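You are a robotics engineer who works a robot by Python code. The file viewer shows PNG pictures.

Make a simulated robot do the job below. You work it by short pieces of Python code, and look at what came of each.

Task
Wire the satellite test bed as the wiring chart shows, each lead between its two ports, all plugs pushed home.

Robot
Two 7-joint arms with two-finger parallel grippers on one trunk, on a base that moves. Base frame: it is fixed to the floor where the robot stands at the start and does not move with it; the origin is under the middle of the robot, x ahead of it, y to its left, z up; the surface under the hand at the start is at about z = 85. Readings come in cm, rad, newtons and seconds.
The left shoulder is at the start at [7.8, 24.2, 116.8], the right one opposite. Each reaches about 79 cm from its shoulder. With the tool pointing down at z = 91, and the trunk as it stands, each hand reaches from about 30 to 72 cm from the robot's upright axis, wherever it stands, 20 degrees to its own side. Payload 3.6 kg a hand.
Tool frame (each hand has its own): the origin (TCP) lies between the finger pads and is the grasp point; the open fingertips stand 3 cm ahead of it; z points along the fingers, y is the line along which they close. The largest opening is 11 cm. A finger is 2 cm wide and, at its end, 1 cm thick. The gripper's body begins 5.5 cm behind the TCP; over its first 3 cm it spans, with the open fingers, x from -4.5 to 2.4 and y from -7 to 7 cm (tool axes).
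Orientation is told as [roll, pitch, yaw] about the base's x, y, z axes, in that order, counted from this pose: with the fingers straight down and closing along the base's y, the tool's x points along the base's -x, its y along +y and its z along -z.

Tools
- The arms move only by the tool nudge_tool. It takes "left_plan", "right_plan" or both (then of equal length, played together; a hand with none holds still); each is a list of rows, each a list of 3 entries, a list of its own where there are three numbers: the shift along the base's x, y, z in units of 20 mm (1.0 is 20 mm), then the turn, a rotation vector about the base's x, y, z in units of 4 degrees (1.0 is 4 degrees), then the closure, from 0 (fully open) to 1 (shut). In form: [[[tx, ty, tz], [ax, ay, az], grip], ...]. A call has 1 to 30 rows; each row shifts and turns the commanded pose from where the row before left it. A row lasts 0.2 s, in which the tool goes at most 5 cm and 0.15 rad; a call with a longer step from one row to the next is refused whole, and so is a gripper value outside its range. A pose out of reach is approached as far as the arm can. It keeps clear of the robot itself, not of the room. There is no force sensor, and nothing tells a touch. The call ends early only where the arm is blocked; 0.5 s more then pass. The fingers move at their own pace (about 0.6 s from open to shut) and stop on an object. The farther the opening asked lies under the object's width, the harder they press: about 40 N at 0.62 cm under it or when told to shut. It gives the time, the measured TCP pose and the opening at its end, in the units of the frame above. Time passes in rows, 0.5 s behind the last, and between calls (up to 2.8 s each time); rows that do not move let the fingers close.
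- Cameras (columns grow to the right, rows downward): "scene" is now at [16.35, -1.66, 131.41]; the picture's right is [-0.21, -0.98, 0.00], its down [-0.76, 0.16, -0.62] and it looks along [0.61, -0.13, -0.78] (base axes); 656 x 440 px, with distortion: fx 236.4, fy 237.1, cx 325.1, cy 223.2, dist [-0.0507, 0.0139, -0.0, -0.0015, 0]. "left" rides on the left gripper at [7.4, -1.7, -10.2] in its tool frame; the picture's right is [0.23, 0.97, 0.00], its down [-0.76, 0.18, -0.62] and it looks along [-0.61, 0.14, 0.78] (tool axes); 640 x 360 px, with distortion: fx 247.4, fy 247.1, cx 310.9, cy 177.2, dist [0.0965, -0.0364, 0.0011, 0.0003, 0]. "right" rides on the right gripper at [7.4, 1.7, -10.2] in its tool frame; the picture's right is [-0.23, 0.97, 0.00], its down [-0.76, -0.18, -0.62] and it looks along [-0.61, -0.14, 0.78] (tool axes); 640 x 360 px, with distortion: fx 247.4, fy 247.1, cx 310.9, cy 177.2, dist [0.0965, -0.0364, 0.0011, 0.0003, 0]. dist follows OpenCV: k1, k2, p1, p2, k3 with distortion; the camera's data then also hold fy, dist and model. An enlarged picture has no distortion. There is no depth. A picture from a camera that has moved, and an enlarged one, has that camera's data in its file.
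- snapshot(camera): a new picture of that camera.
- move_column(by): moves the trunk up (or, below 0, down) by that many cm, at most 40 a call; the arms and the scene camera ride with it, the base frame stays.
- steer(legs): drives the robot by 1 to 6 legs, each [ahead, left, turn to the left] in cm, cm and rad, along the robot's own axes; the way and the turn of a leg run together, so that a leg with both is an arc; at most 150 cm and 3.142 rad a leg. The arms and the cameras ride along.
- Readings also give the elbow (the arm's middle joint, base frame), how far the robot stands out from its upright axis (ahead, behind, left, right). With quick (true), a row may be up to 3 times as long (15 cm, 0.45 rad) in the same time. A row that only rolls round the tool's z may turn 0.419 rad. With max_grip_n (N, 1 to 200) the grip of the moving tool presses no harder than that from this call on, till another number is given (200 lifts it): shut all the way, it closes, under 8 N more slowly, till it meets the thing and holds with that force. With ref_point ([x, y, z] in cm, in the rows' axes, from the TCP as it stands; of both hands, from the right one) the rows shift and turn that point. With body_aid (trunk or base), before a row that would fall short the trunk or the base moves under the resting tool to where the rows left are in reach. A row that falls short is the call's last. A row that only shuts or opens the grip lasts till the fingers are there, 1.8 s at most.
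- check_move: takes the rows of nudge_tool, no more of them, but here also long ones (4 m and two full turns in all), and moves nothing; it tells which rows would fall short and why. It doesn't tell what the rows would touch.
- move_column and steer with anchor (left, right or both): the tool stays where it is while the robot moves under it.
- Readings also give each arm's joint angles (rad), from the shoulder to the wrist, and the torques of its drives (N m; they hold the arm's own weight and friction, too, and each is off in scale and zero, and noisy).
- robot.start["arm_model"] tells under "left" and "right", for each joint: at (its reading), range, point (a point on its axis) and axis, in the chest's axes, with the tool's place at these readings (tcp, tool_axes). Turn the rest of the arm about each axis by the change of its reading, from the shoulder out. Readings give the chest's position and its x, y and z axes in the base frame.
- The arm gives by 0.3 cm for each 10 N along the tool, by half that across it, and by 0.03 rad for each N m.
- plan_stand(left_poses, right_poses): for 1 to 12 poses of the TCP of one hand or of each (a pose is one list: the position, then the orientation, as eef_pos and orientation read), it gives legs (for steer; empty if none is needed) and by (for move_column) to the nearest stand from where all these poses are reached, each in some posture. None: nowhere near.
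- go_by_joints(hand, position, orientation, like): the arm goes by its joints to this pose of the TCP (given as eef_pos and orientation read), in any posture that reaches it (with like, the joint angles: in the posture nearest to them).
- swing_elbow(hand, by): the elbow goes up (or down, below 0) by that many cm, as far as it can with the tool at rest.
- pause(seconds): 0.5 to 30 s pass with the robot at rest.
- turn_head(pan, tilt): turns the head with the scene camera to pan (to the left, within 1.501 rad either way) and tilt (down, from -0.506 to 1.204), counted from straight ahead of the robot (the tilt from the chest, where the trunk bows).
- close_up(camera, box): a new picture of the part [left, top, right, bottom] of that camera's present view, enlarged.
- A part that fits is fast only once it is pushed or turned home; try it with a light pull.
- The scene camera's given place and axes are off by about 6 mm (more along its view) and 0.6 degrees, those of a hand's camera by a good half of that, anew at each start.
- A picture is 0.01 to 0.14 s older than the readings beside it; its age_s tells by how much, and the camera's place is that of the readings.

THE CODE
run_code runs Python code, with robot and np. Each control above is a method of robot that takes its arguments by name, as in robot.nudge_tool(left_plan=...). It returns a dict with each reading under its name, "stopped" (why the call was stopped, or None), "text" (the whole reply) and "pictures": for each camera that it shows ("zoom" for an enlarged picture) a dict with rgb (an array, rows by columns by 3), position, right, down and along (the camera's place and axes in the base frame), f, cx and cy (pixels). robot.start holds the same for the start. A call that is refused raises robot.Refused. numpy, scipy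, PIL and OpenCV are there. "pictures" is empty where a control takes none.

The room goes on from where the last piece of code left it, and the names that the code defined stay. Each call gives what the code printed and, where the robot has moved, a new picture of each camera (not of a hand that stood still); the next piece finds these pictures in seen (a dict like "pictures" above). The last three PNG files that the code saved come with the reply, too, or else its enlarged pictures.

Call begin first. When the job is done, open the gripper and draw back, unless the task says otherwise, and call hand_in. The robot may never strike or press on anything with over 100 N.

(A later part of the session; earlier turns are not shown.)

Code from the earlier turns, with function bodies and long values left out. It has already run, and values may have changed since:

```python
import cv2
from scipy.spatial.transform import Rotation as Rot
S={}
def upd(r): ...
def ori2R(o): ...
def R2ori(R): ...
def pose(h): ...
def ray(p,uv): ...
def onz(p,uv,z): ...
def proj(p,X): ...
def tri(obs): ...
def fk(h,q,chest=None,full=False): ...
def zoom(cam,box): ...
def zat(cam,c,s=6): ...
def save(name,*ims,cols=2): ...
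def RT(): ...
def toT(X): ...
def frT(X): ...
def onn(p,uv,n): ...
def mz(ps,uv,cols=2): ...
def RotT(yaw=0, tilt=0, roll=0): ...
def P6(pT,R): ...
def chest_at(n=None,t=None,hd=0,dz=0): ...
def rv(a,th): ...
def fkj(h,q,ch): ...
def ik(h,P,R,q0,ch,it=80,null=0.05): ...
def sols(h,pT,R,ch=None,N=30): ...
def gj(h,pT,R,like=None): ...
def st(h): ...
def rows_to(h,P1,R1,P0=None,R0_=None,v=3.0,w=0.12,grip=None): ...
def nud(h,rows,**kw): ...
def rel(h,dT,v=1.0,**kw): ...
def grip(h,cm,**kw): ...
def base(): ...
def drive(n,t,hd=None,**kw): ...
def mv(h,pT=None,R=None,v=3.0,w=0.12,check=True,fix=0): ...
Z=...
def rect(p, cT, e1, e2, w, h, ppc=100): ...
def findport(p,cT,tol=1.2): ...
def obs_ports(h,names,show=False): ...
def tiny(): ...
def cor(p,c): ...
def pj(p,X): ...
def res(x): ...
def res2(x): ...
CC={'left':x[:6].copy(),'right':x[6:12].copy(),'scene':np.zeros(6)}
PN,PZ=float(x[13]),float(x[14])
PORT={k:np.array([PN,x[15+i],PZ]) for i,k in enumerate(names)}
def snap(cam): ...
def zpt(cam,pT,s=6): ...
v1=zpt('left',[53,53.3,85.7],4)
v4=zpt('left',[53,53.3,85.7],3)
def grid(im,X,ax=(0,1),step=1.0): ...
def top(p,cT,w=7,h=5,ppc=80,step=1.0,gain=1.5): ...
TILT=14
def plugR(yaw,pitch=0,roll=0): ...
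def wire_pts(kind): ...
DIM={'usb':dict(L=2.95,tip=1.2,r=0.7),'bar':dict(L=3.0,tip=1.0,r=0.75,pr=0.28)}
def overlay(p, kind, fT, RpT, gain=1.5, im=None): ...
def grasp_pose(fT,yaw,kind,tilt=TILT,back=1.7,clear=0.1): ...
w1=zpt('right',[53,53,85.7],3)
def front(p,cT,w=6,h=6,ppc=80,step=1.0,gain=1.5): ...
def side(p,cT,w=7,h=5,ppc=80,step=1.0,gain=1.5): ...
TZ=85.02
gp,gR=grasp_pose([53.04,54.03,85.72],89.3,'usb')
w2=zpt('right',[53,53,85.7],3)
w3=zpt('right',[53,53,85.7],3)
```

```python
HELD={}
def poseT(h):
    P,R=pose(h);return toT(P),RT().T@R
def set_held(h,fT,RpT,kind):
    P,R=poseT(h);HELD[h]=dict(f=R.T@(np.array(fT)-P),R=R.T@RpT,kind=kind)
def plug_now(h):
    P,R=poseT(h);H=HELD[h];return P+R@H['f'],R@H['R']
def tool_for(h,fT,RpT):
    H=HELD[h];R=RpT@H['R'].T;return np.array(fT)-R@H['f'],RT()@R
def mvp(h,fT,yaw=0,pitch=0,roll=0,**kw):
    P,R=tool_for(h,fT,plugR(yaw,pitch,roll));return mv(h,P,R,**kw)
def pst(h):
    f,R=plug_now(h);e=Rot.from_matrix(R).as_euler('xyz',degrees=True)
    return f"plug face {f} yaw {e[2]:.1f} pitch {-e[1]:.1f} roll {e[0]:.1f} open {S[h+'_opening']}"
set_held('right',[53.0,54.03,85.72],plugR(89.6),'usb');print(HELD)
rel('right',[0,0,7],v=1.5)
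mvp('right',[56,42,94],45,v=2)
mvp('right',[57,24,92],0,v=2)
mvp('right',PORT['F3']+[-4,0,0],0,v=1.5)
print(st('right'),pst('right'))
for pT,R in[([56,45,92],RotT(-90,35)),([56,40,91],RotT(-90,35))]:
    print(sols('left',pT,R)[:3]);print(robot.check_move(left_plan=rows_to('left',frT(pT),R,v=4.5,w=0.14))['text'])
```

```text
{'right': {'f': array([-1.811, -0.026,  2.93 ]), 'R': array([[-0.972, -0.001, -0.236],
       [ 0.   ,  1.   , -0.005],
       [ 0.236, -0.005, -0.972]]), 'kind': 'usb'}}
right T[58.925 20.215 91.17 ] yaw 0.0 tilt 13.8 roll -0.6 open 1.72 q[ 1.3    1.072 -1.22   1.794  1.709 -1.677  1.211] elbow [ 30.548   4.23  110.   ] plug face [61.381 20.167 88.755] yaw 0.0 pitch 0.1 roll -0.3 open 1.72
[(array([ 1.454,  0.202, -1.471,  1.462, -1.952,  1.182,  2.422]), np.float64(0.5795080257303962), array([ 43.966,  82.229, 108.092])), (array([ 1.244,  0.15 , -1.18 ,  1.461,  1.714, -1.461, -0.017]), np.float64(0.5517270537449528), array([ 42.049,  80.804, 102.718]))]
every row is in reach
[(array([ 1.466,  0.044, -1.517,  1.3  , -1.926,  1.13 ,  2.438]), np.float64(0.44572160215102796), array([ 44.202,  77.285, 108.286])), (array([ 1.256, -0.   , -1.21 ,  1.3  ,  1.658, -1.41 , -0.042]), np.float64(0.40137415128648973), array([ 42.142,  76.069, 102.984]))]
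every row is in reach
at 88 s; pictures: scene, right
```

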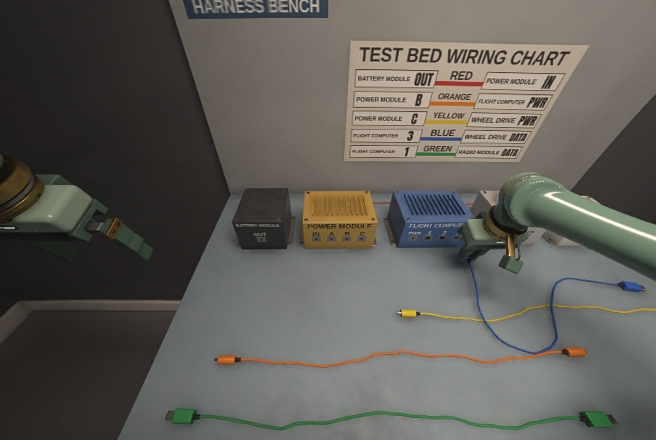

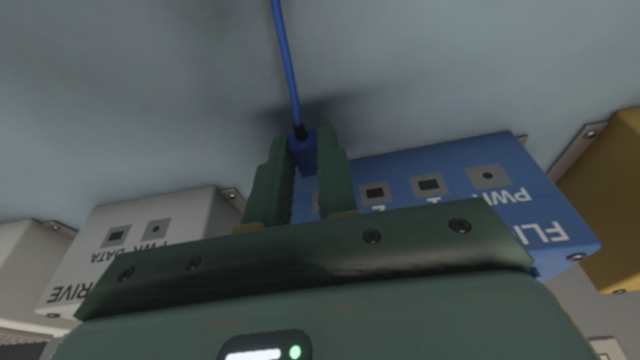

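```python
mv('left',[52,55,102],RotT(-90,25))
mv('left',[56,40,91.5],RotT(-90,35));print(st('left'))
mvp('right',PORT['F3']+[-2.3,0,0],0,v=1.0)
def views(h,port,o=None,so=6):
    o=o or ('left' if h=='right' else 'right')
    upd(robot.pause(seconds=0.5))
    f,R=plug_now(h);c=(f+PORT[port])/2
    a=zpt(h,c,so);b=zpt(o,c,6)
    return a,b
a,b=views('right','F3');f,Rp=plug_now('right');print(pst('right'))
def portov(p,port,im):
    c=PORT[port]
    if port in('F1','F2','F3','WD','RD'): l=[(0,.65,.45),(0,-.65,.45),(0,-.65,-.45),(0,.65,-.45),(0,.65,.45)]
    else: l=[(0,.335*np.cos(t),.335*np.sin(t)) for t in np.linspace(0,2*np.pi,25)]
    uv=proj(p,frT(np.array(l)+c));cv2.polylines(im,[np.round(uv*8).astype(np.int32)],False,(0,255,0),1,cv2.LINE_AA,3);return im
def br(p,g=1.6): return np.clip(p['rgb']*float(g),0,255).astype(np.uint8)
save('a.png',br(a),br(b),portov(a,'F3',overlay(a,'usb',f,Rp)),portov(b,'F3',overlay(b,'usb',f,Rp)))
```

```text
left T[56.174 39.718 91.71 ] yaw -89.9 tilt 35.0 roll 0.1 open 10.99 q[ 0.986 -0.201 -0.744  1.288  1.412 -1.834 -0.054] elbow [37.159 70.637 97.48 ]
plug face [63.087 20.243 88.822] yaw 0.1 pitch 0.1 roll 0.3 open 1.72
at 94 s; pictures: scene, right, left, a.png
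```

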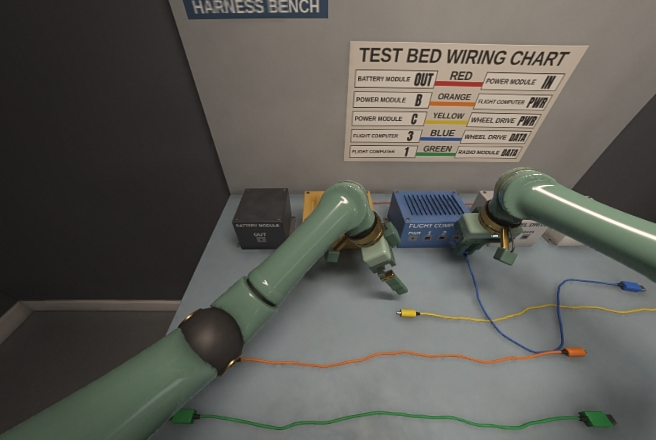

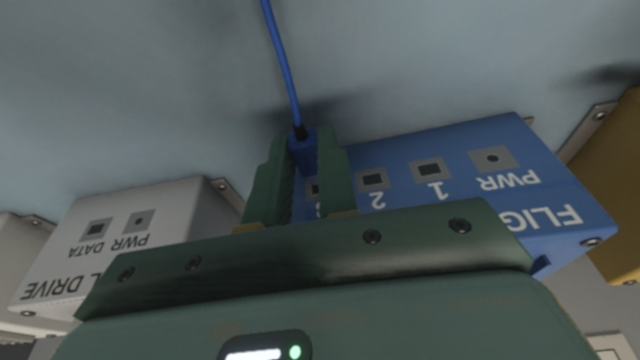

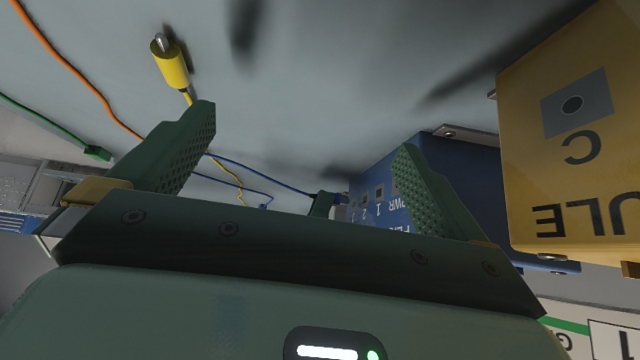

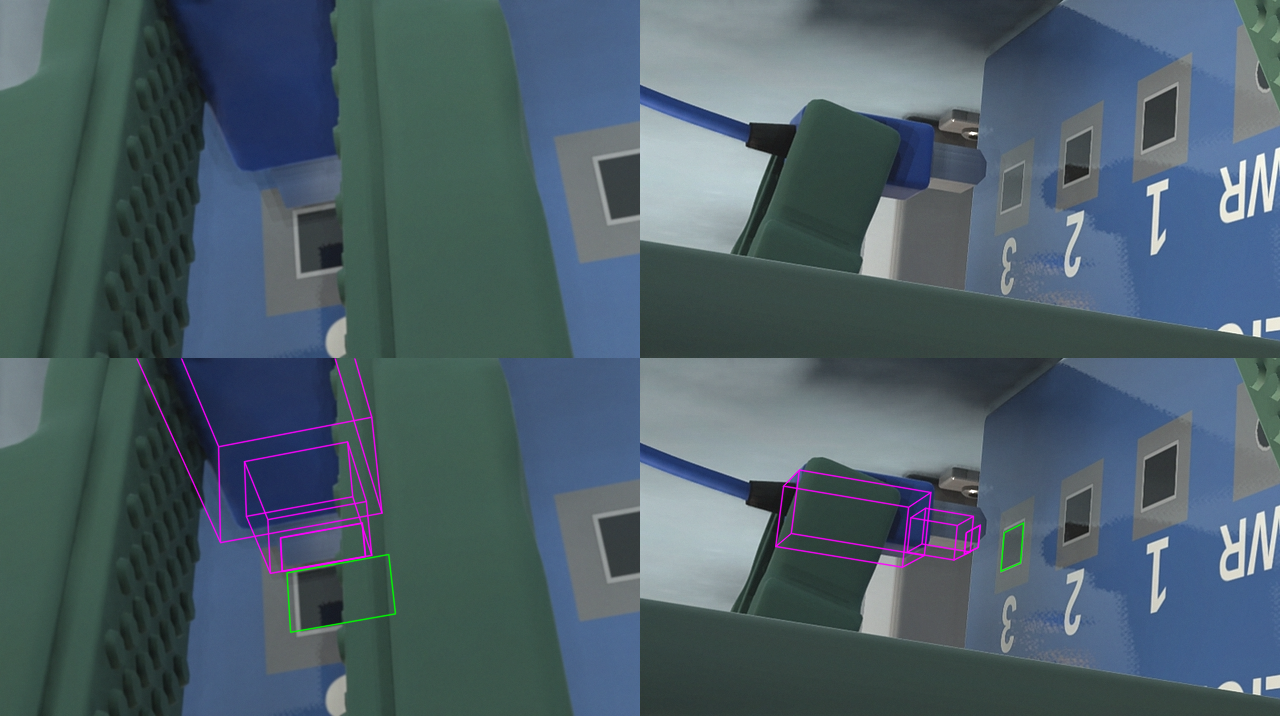

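```python
USB=('F1','F2','F3','WD','RD')
def reg(p,port,rng=0.5,use=None):
    # shift the camera so that the socket's plate falls on its nominal place
    ppc=100;W=2.2+2*rng+0.4;H=1.9+2*rng+0.4;tot=0
    for nm in (use or [port]):
        im,X=rect(p,PORT[nm],[0,-1,0],[0,0,-1],W,H,ppc)
        g=cv2.GaussianBlur(im.astype(np.float32),(0,0),1.5)
        gx=np.abs(cv2.Sobel(g,cv2.CV_32F,1,0)).max(2);gy=np.abs(cv2.Sobel(g,cv2.CV_32F,0,1)).max(2)
        gx=np.sqrt(gx/ (np.percentile(gx,98)+1e-3)).clip(0,1.3);gy=np.sqrt(gy/(np.percentile(gy,98)+1e-3)).clip(0,1.3)
        h,w=gx.shape;m=int(rng*ppc);th,tw=h-2*m,w-2*m;cx,cy=(tw-1)/2,(th-1)/2
        tx=np.zeros((th,tw),np.float32);ty=tx.copy()
        def put(T,x,y,wt=1):
            x+=cx;y+=cy;i,j=int(y),int(x);a,b=y-i,x-j
            T[i,j]+=wt*(1-a)*(1-b);T[i+1,j]+=wt*a*(1-b);T[i,j+1]+=wt*(1-a)*b;T[i+1,j+1]+=wt*a*b
        for a,b in [(110,95)]+([(65,45)] if nm in USB else []):
            for s_ in(-1,1):
                for y in np.arange(-b,b): put(tx,s_*a,y+.5)
                for x_ in np.arange(-a,a): put(ty,x_+.5,s_*b)
        if nm not in USB:
            for t in np.linspace(0,2*np.pi,210):
                put(tx,33.5*np.cos(t),33.5*np.sin(t),np.cos(t)**2);put(ty,33.5*np.cos(t),33.5*np.sin(t),np.sin(t)**2)
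        tot=tot+cv2.matchTemplate(gx.astype(np.float32),tx,cv2.TM_CCORR)+cv2.matchTemplate(gy.astype(np.float32),ty,cv2.TM_CCORR)
    i,j=np.unravel_index(np.argmax(cv2.GaussianBlur(tot,(0,0),1)),tot.shape)
    d=np.array([0,-(j-m)/ppc,-(i-m)/ppc]);v=PORT[port]-toT(p['position']);v/=np.linalg.norm(v)
    d=d-v*(d@v)
    q=dict(p);q['position']=p['position']-frT(d);q['shift']=d
    return q
def rgrid(p,cT,e1,e2,u,v,ppc=110,step=0.5,org=None,gain=1.7):
    # view on a plane through cT; labels are offsets from org along e1 / e2 (positive table axes)
    e1=np.array(e1,float);e2=np.array(e2,float);cT=np.array(cT,float)
    c=cT+e1*np.mean(u)+e2*np.mean(v)
    im,X=rect(p,c,e1,e2,u[1]-u[0],v[1]-v[0],ppc)
    im=np.clip(im*gain,0,255).astype(np.uint8)
    return grid(im,X-(cT if org is None else org),ax=(int(np.argmax(np.abs(e2))),int(np.argmax(np.abs(e1)))),step=step)
def measure(h,port,a,b,usea=None,useb=None):
    kind=HELD[h]['kind'];f,Rp=plug_now(h);c=PORT[port]
    a=reg(a,port,use=usea);b=reg(b,port,use=useb);print('shifts',a['shift'],b['shift'])
    sg=np.sign(toT(b['position'])[1]-c[1]);dn=f[0]-PN
    s1=rgrid(b,c+[0,f[1]-c[1]+sg*(0.6 if kind=='usb' else 0),0],[1,0,0],[0,0,-1],(dn-3.8,min(dn+3,1.2)),(-1.6,1.6),org=c,ppc=100)
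    s2=rgrid(a,c+[0,0,f[2]-c[2]+(0.4 if kind=='usb' else 0)],[0,-1,0],[-1,0,0],(-1.6,1.6),(-dn-2.4,-dn+0.8),org=c,ppc=100)
    save('a.png',s1,s2,portov(b,port,overlay(b,kind,f,Rp))[::-1,::-1],portov(a,port,overlay(a,kind,f,Rp))[::-1,::-1])
    print('model: face rel. port',f-c,pst(h))
    return a,b
a2,b2=measure('right','F3',a,b,usea=['F3','F2'],useb=['F3','F2'])
```

```text
shifts [0.028 0.086 0.02 ] [ 0.03   0.019 -0.04 ]
model: face rel. port [-2.234 -0.019 -0.027] plug face [63.087 20.243 88.822] yaw 0.1 pitch 0.1 roll 0.3 open 1.72
at 94 s; pictures: a.png
```

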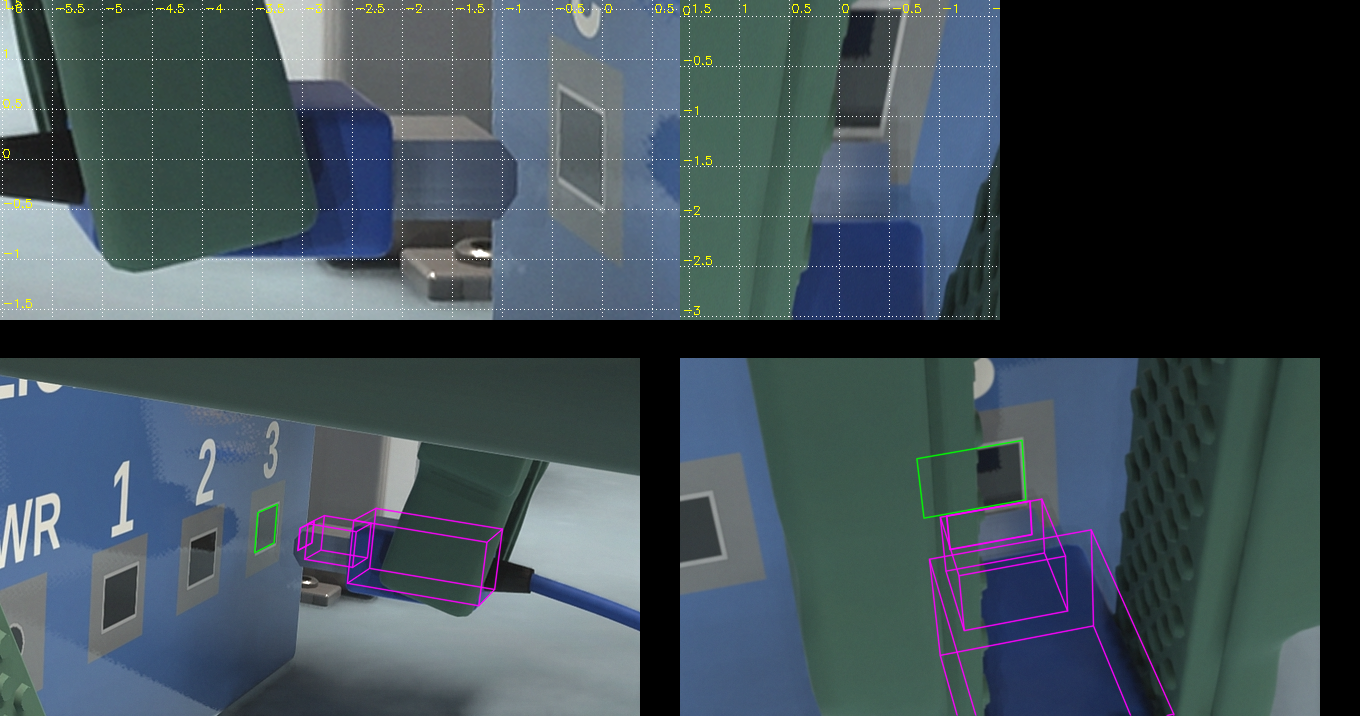

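```python
def adj_held(h,d):
    f,R=plug_now(h);set_held(h,f+np.array(d),R,HELD[h]['kind'])
adj_held('right',[0.08,0,-0.18])
rel('right',[0.55,-0.07,0.2],v=0.3)
a,b=views('right','F3');a2,b2=measure('right','F3',a,b,usea=['F3','F2'],useb=['F3','F2']);print(S['right_joint torques'])
```

```text
shifts [ 0.087 -0.294  0.172] [ 0.027  0.019 -0.047]
model: face rel. port [-1.712 -0.084  0.055] plug face [63.608 20.177 88.905] yaw 0.1 pitch 0.1 roll 0.3 open 1.72
[14.72, 2.9, 5.67, 1.54, 0.04, 0.21, 0.1]
at 96 s; pictures: scene, right, a.png
```

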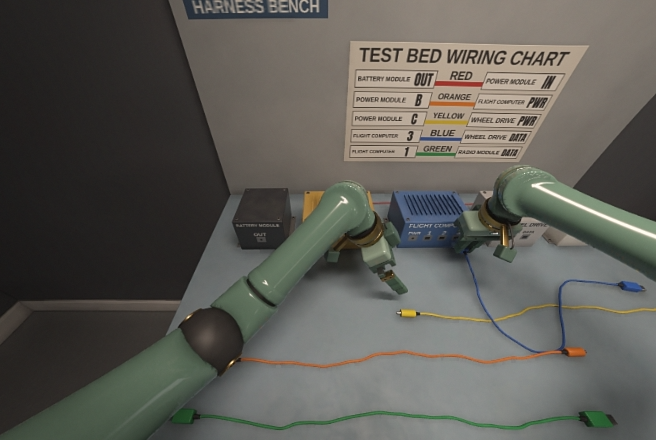

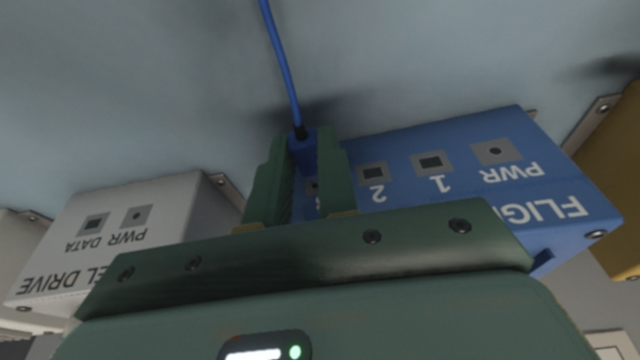

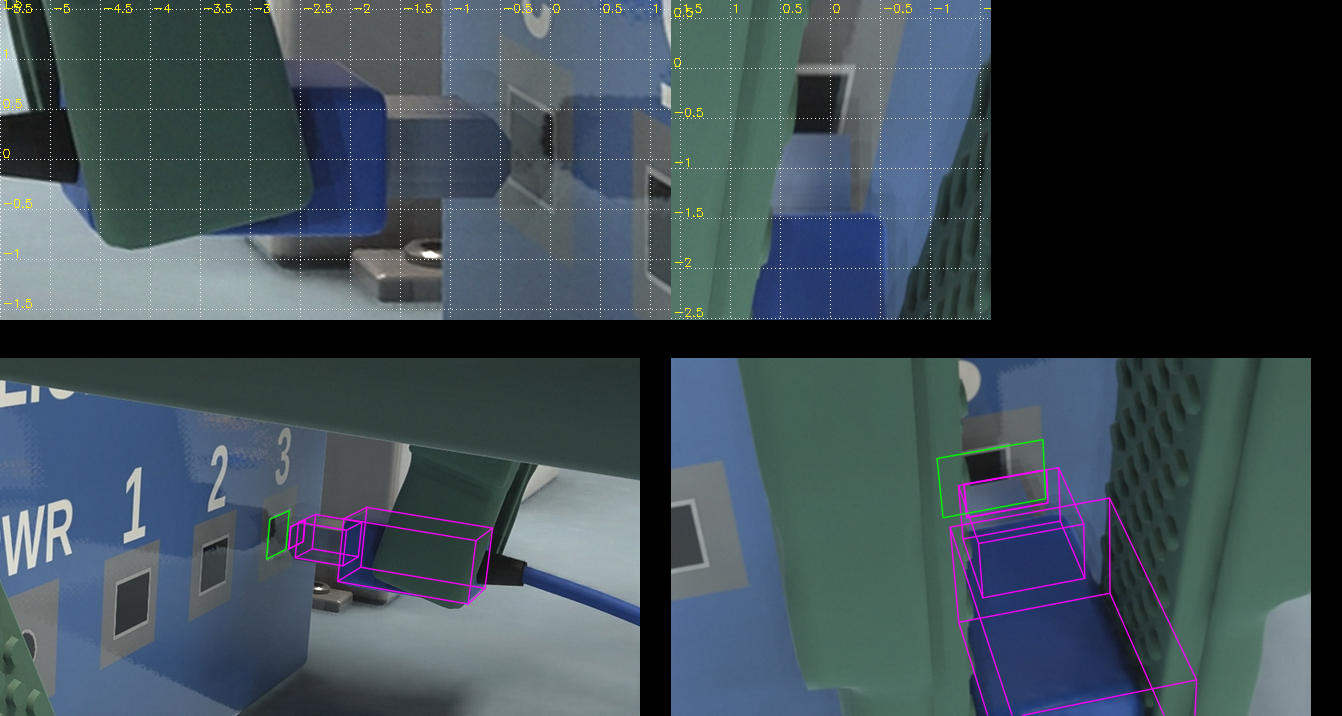

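```python
a=zpt('right',PORT['F3']+[-0.5,1.8,0],4)
a2,b2=measure('right','F3',a,b,usea=['F2'],useb=['F3','F2'])
```

```text
shifts [0.121 0.101 0.136] [ 0.027  0.019 -0.047]
model: face rel. port [-1.712 -0.084  0.055] plug face [63.608 20.177 88.905] yaw 0.1 pitch 0.1 roll 0.3 open 1.72
at 96 s; pictures: a.png
```

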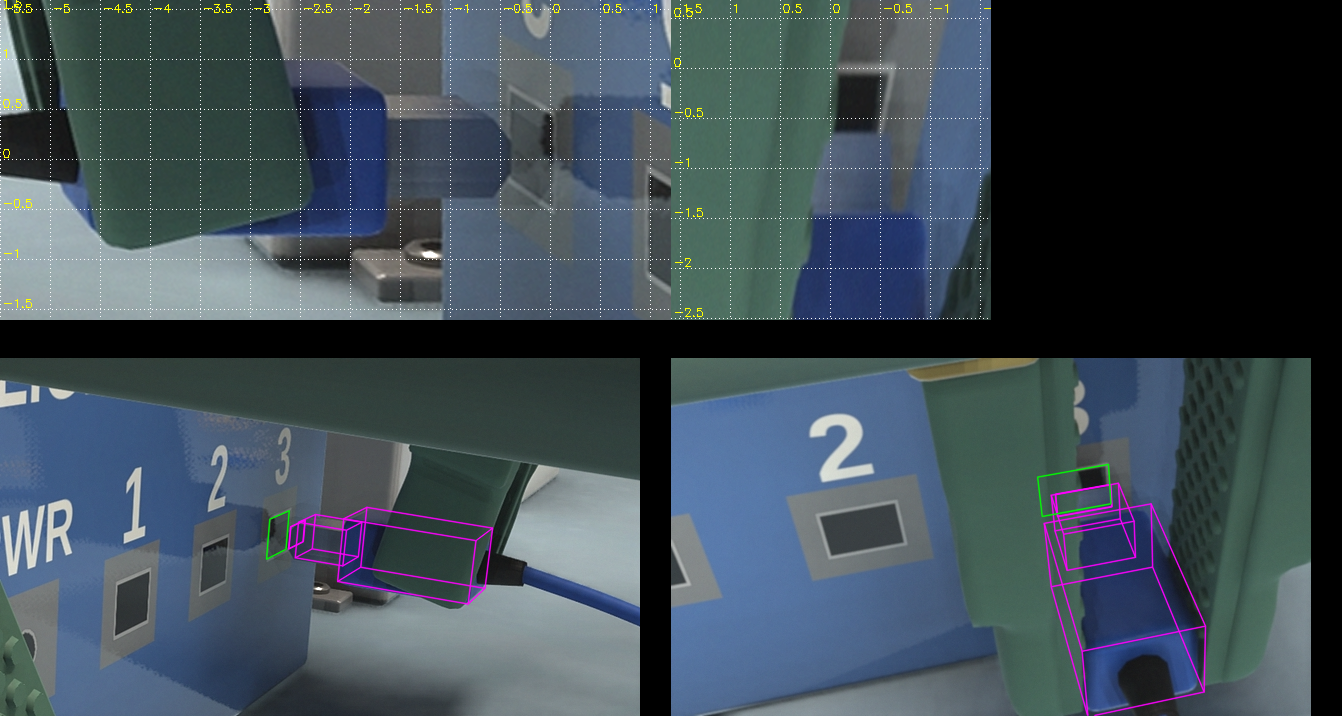

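```python
a=zpt('right',PORT['F3']+[-0.5,-0.4,0.4],6)
save('a.png',rgrid(a,PORT['F3']+[0,0,0.43+0.1],[0,-1,0],[-1,0,0],(-0.6,1.4),(-0.6,2.0),ppc=250,step=0.2,org=PORT['F3'],gain=2.2))
```

```text
at 96 s; pictures: a.png
```

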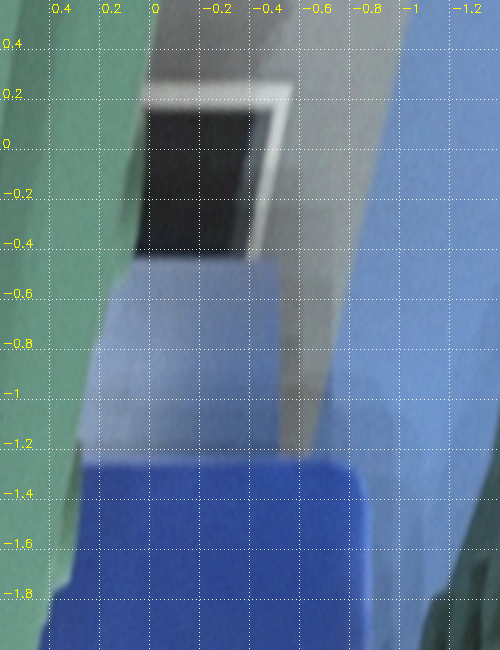

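```python
def force(h,t0):
    p,r,J,ps=fkj(h,S[h+'_joint angles'],chest_at())
    Jv=J[:3]*20/100
    return toT(np.linalg.lstsq(Jv.T[:5],(np.array(S[h+'_joint torques'])-t0)[:5],rcond=None)[0])
def feed(h,port,steps,lim=0.35):
    f0=plug_now(h)[0];t0=np.array(S[h+'_joint torques']);c=0
    for s_ in steps:
        r=rel(h,[s_,0,0],v=0.15);c+=s_;f,R=plug_now(h);lag=f0[0]+c-f[0]
        e=Rot.from_matrix(R).as_euler('xyz',degrees=True)
        print(f'cmd {c:.2f} face {f-PORT[port]} lag {lag:.2f} ypr {e[2]:.1f} {-e[1]:.1f} {e[0]:.1f} F {force(h,t0).round(0)} open {S[h+"_opening"]}')
        if lag>lim or r['bad']: break
rel('right',[0.1,0.08,0])
feed('right','F3',[0.3,0.3,0.3])
a,b=views('right','F3');a2,b2=measure('right','F3',a,b,usea=['F2'],useb=['F1','F2'])
```

```text
cmd 0.30 face [-1.207 -0.037 -0.06 ] lag -0.08 ypr 0.1 -0.0 0.3 F [ 0. -0. -1.] open 1.72
cmd 0.60 face [-1.027  0.038 -0.125] lag 0.04 ypr 0.1 -0.1 0.3 F [ 2. -0.  2.] open 1.72
cmd 0.90 face [-0.755 -0.006 -0.027] lag 0.07 ypr -0.0 -0.2 0.3 F [ 2. -0.  2.] open 1.72
shifts [0.086 0.075 0.088] [ 0.025  0.016 -0.036]
model: face rel. port [-0.746 -0.002 -0.027] plug face [64.575 20.26  88.822] yaw -0.0 pitch -0.2 roll 0.3 open 1.72
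at 99 s; pictures: scene, right, a.png
```

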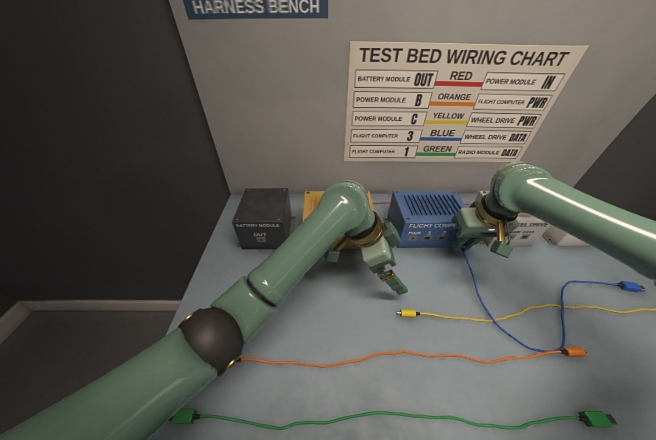

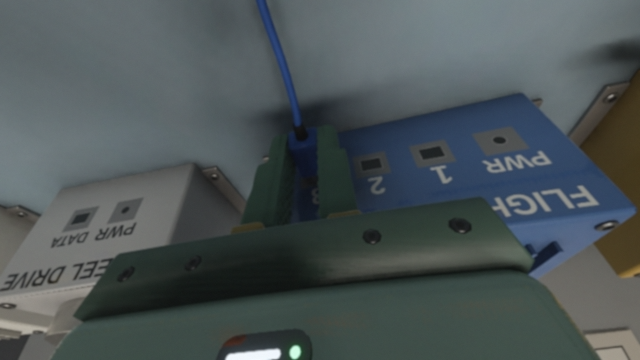

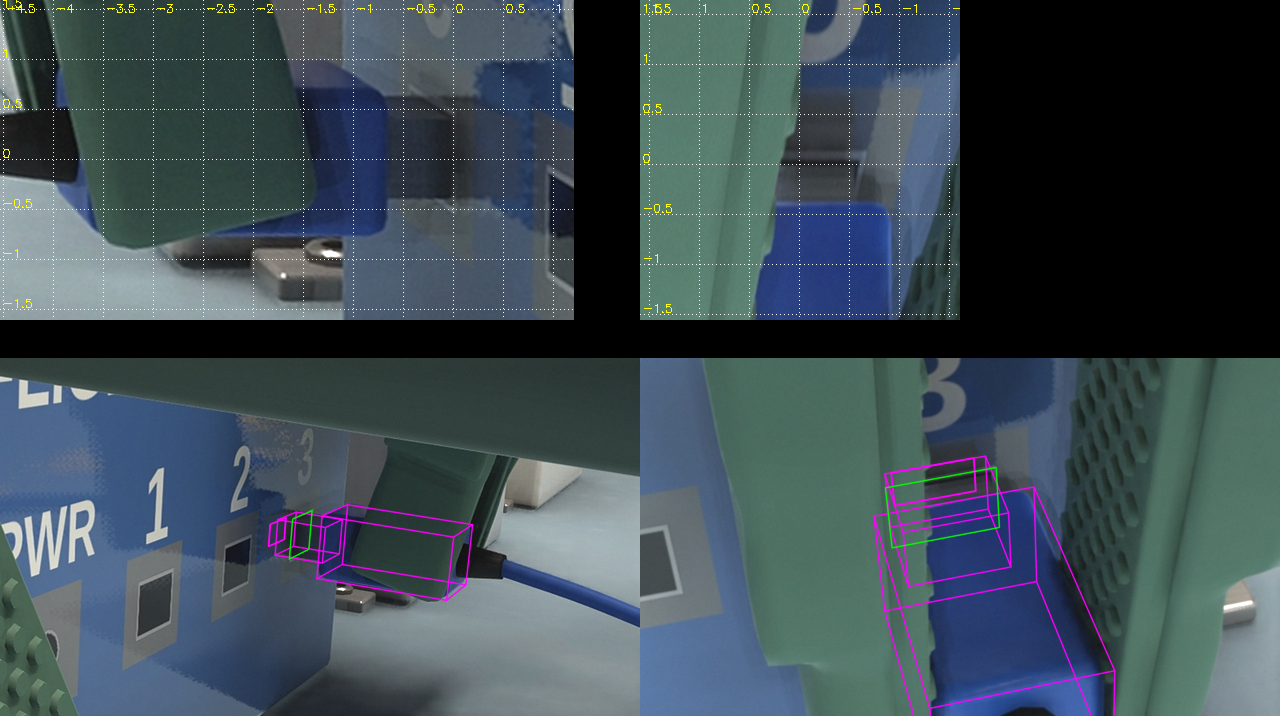

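```python
feed('right','F3',[0.25,0.25,0.2,0.2,0.2,0.2],lim=0.4)
a,b=views('right','F3');a2,b2=measure('right','F3',a,b,usea=['F2'],useb=['F1','F2'])
```

```text
cmd 0.25 face [-0.624  0.043  0.01 ] lag 0.13 ypr 0.1 -0.2 0.3 F [ 2. -1.  1.] open 1.72
cmd 0.50 face [-0.557  0.105 -0.005] lag 0.31 ypr 0.1 -0.3 0.3 F [ 6. -1. -2.] open 1.72
cmd 0.70 face [-0.161 -0.005  0.04 ] lag 0.12 ypr 0.1 -0.2 0.3 F [ 5. -0. -1.] open 1.72
cmd 0.90 face [ 0.011 -0.001  0.023] lag 0.14 ypr -0.0 -0.4 0.3 F [ 4. -0.  1.] open 1.72
cmd 1.10 face [0.015 0.003 0.028] lag 0.34 ypr -0.0 -0.5 0.3 F [ 7. -0.  1.] open 1.72
cmd 1.30 face [0.014 0.011 0.028] lag 0.54 ypr 0.2 -0.7 0.2 F [12.  0.  2.] open 1.72
shifts [ 0.073 -0.073  0.094] [ 0.003  0.012 -0.052]
model: face rel. port [0.014 0.011 0.028] plug face [65.334 20.272 88.877] yaw 0.2 pitch -0.7 roll 0.2 open 1.72
at 104 s; pictures: scene, right, a.png
```

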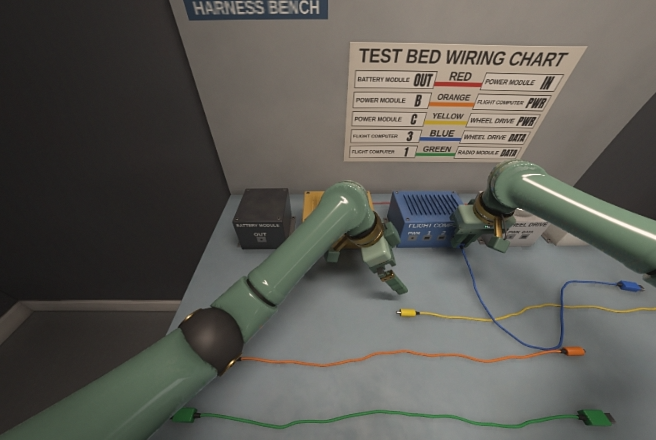

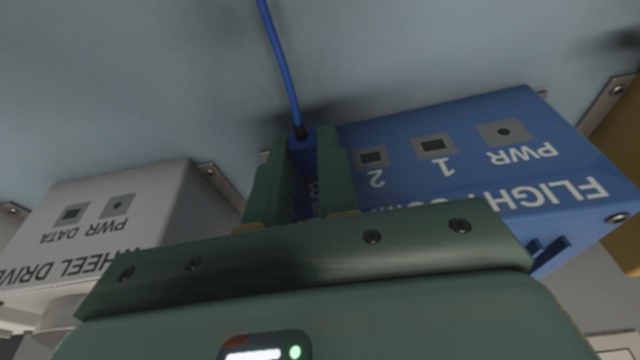

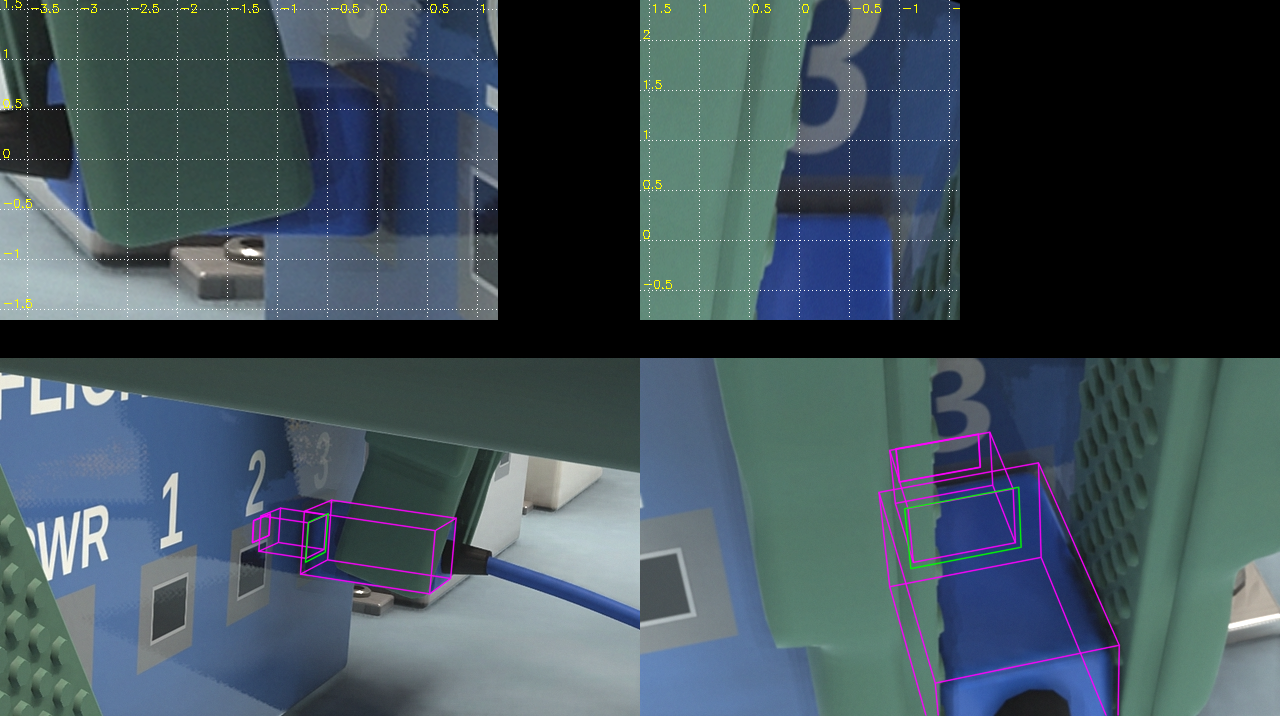

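```python
def pulltest(h,port,lag):
    t0=np.array(S[h+'_joint torques']);ims=[];o='left' if h=='right' else 'right'
    for d in(-lag,-0.15,0.15+0.3,-0.3):
        rel(h,[d,0,0],v=0.15);print(f'{d:.2f}',plug_now(h)[0]-PORT[port],force(h,t0).round(0))
        ims.append(zpt(o,PORT[port]+[-1,0,0]))
    return ims
ims=pulltest('right','F3',0.5)
def sidev(b,port,off=0.9):
    sg=np.sign(toT(b['position'])[1]-PORT[port][1])
    return rgrid(b,PORT[port]+[0,sg*off,0],[1,0,0],[0,0,-1],(-2,1),(-1.3,1.3),org=PORT[port],ppc=100,gain=2.2)
grip('right',2.6)
rel('right',[-1.2,0,5],v=1.5)
ims.append(zpt('left',PORT['F3']+[-1,0,0]))
save('a.png',*[sidev(i,'F3') for i in ims],cols=5)
save('b.png',br(ims[-1])[::-1,::-1])
```

```text
-0.50 [0.018 0.013 0.023] [-12.  -1.  -0.]
-0.15 [0.02  0.013 0.015] [-15.  -1.  -0.]
0.45 [0.025 0.008 0.028] [-6. -0.  1.]
-0.30 [0.018 0.013 0.023] [-12.  -0.  -0.]
at 109 s; pictures: scene, right, a.png, b.png
```

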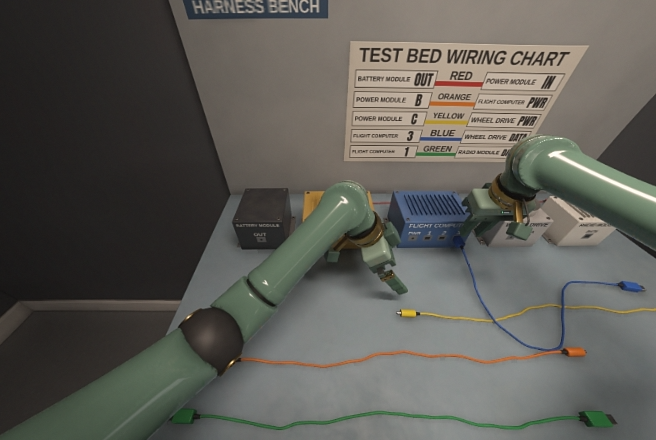

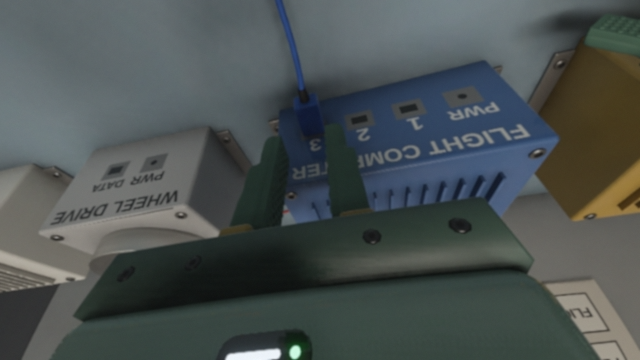

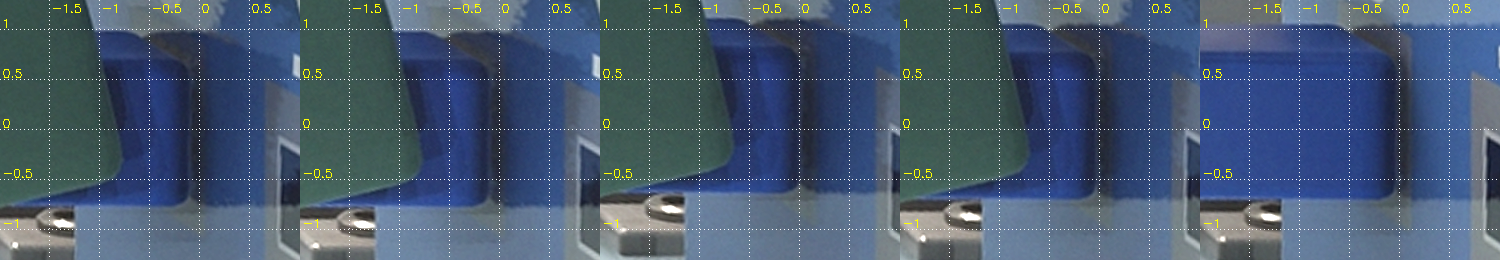

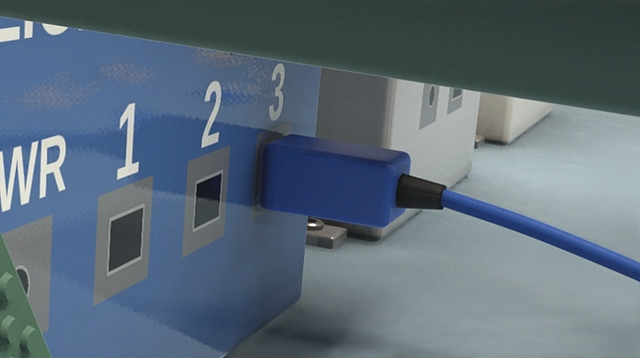

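```python
y1=zpt('left',[46.8,38.2,85.8],3.5)
mv('right',[52,14,104],RotT(10,14))
mv('left',[52,40,96],RotT(0,0))
y2=zpt('left',[46.8,38.2,85.8],4)
mv('left',[45,38.5,91],RotT(0,35))
y3=zpt('left',[46.8,38.2,85.8],3.5)
save('a.png',top(y2,[46.8,38,85.8],h=4,ppc=90,step=0.5),top(y1,[46.8,38,85.8],h=4,ppc=90,step=0.5),top(y3,[46.8,38,85.8],h=4,ppc=90,step=0.5),br(y3))
```

```text
at 116 s; pictures: scene, right, left, a.png
```

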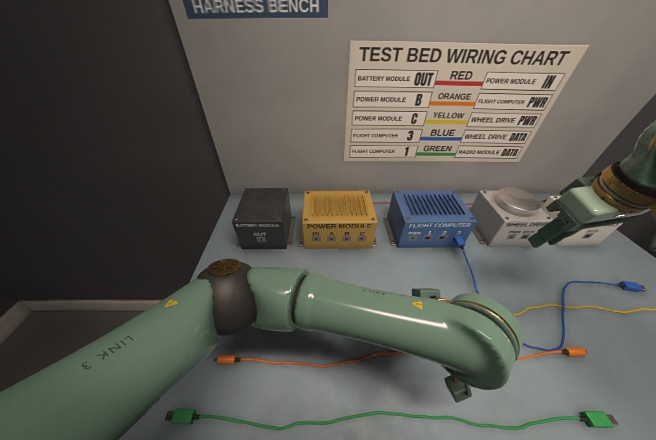

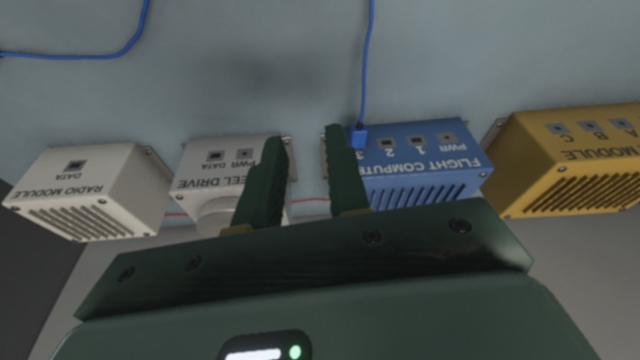

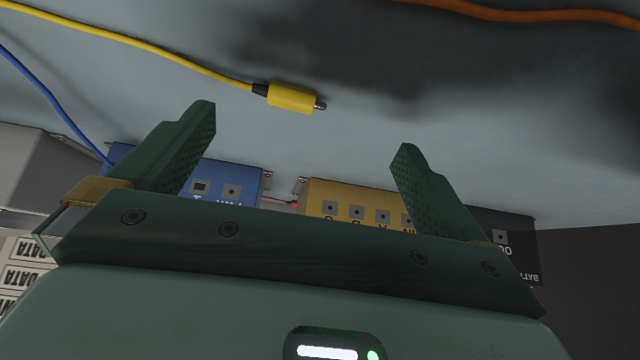

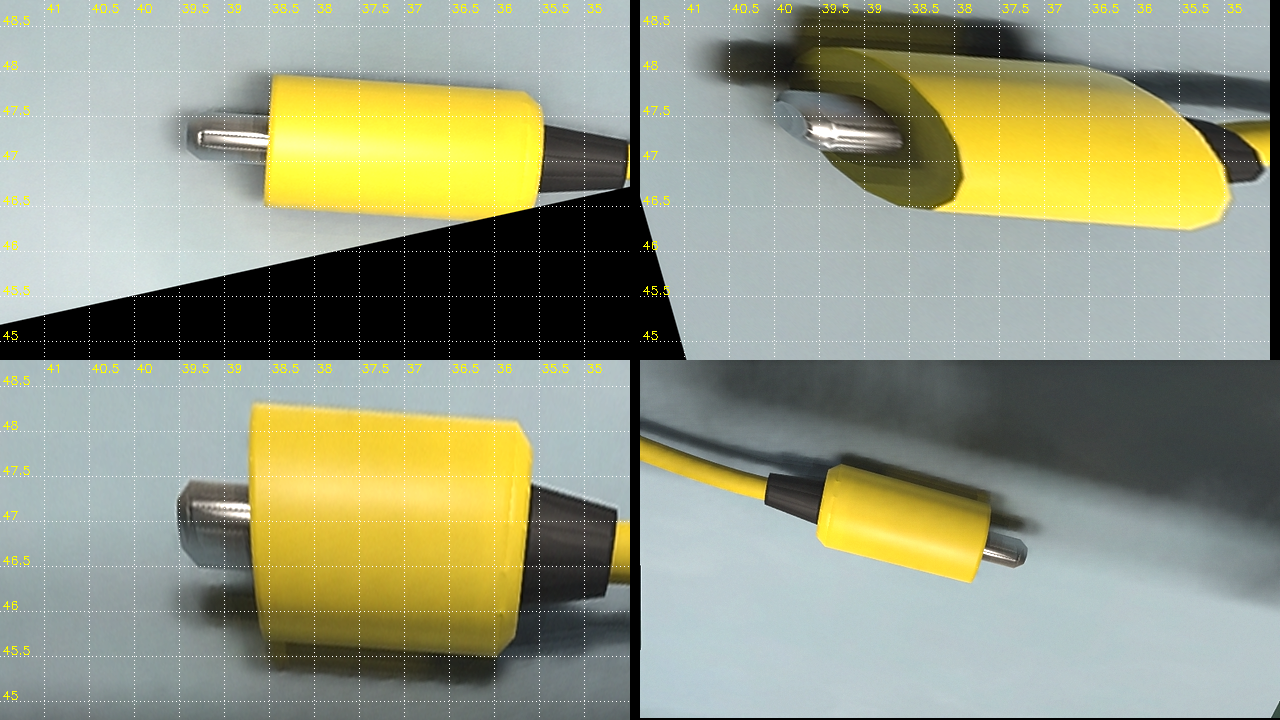

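```python
DIM['bar']=dict(L=3.05,tip=0.9,r=0.71,pr=0.275)
mv('left',[50,50,102],RotT(0,20))
mv('left',[50,75,104],RotT(-30,20))
def hover(h,fT,yaw,kind,tilt,op=4,dz=3.5):
    gp,gR=grasp_pose(fT,yaw,kind,tilt,back=1.8)
    grip(h,op);mv(h,gp+[0,0,10],gR);mv(h,gp+[0,0,dz],gR,v=2);print(st(h))
    return look(h,fT,yaw,kind)
def look(h,fT,yaw,kind):
    fT=np.array(fT,float);c=fT-1.2*plugR(yaw)[:,0];w=zpt(h,c,3.5)
    save('b.png',overlay(w,kind,fT,plugR(yaw)),top(w,[c[0],c[1],TZ+(1.4 if kind=='usb' else 0.7)],w=7,h=5,ppc=72))
    return w
fT=[47.24,38.52,85.72]
w=hover('right',fT,86.3,'bar',12)
```

```text
right T[47.146 36.115 91.73 ] yaw 86.3 tilt 12.2 roll -0.1 open 3.97 q[ 1.199  0.927 -1.148  2.166  1.953 -1.847  0.237] elbow [ 32.597   6.929 106.8  ]
at 124 s; pictures: scene, right, left, b.png
```

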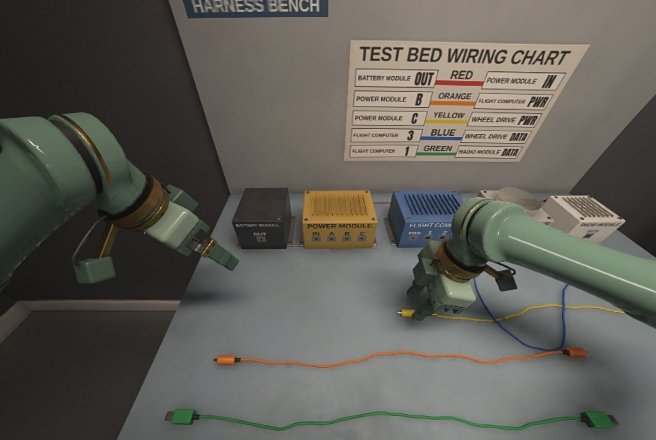

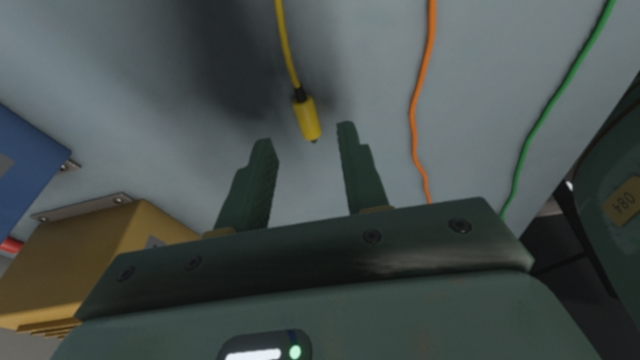

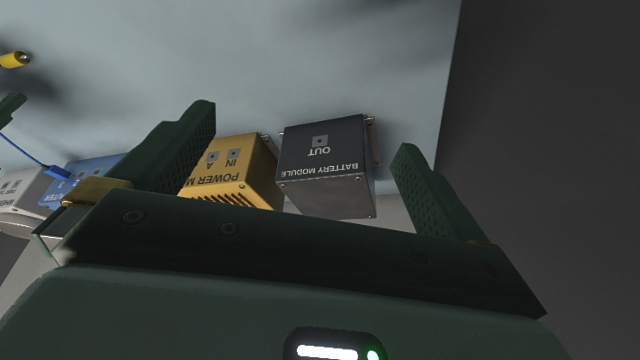

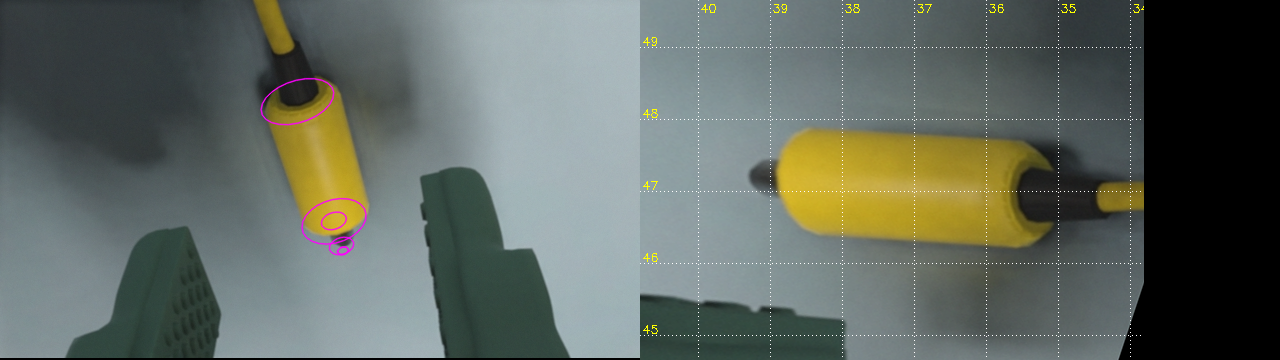

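```python
def take(h,fT,yaw,kind,tilt,op=3.2,clear=0.15):
    gp,gR=grasp_pose(fT,yaw,kind,tilt,back=1.8,clear=clear)
    grip(h,op)
    mv(h,gp+[0,0,1.2],gR,v=1.5)
    d=gp-poseT(h)[0];d[:2]*=0.5;rel(h,d,v=0.5);print(st(h),gp)
    grip(h,0);upd(robot.pause(seconds=0.5))
    P,R=poseT(h);ya=np.degrees(np.arctan2(-R[0,1],R[1,1]));f=np.array(fT,float)
    f-=R[:,1]*((f-P)@R[:,1])
    set_held(h,f,plugR(ya),kind);print(pst(h),HELD[h]['f'])
take('right',[47.15,38.42,85.72],86.5,'bar',12)
rel('right',[0,0,6],v=1.5)
mvp('right',[53,42,92],45,v=2)
mvp('right',[58,44.8,90],0,v=2)
mvp('right',PORT['C']+[-2.0,0,0.1],0,v=1.0)
print(st('right'))
mv('left',[55,68,98],RotT(-90,30))
mv('left',[56,63,91.5],RotT(-90,35));print(st('left'))
def views(h,port,o=None,so=4,off=0):
    o=o or ('left' if h=='right' else 'right')
    upd(robot.pause(seconds=0.5))
    f,R=plug_now(h);c=(f+PORT[port])/2
    a=zpt(h,c+[0,off,0],so);b=zpt(o,c,6)
    return a,b
a,b=views('right','C',off=1.5);a2,b2=measure('right','C',a,b,usea=['B'],useb=['C','B'])
```

```text
right T[47.029 35.927 88.41 ] yaw 86.3 tilt 12.2 roll 0.0 open 3.17 q[ 1.11   0.923 -1.155  2.142  1.843 -1.784  0.176] elbow [ 31.606   7.052 104.89 ] [47.002 36.001 88.312]
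plug face [47.22  38.415 85.72 ] yaw 86.2 pitch -0.0 roll 0.0 open 1.35 [-1.849 -0.     3.193]
right T[60.847 44.692 91.59 ] yaw -0.0 tilt 12.0 roll 0.3 open 1.35 q[ 1.466  0.447 -1.403  1.62   1.735 -1.868  1.742] elbow [ 42.768  19.688 109.49 ]
left T[56.14  63.112 91.48 ] yaw -90.2 tilt 35.0 roll 0.0 open 10.99 q[ 0.757  0.208 -0.358  1.723  1.873 -2.33   0.003] elbow [33.109 83.869 92.32 ]
shifts [-0.011 -0.018 -0.011] [ 0.018  0.019 -0.061]
model: face rel. port [-1.979 -0.119  0.033] plug face [63.342 44.681 88.882] yaw -0.0 pitch 0.3 roll 0.3 open 1.35
at 138 s; pictures: scene, right, left, a.png
```

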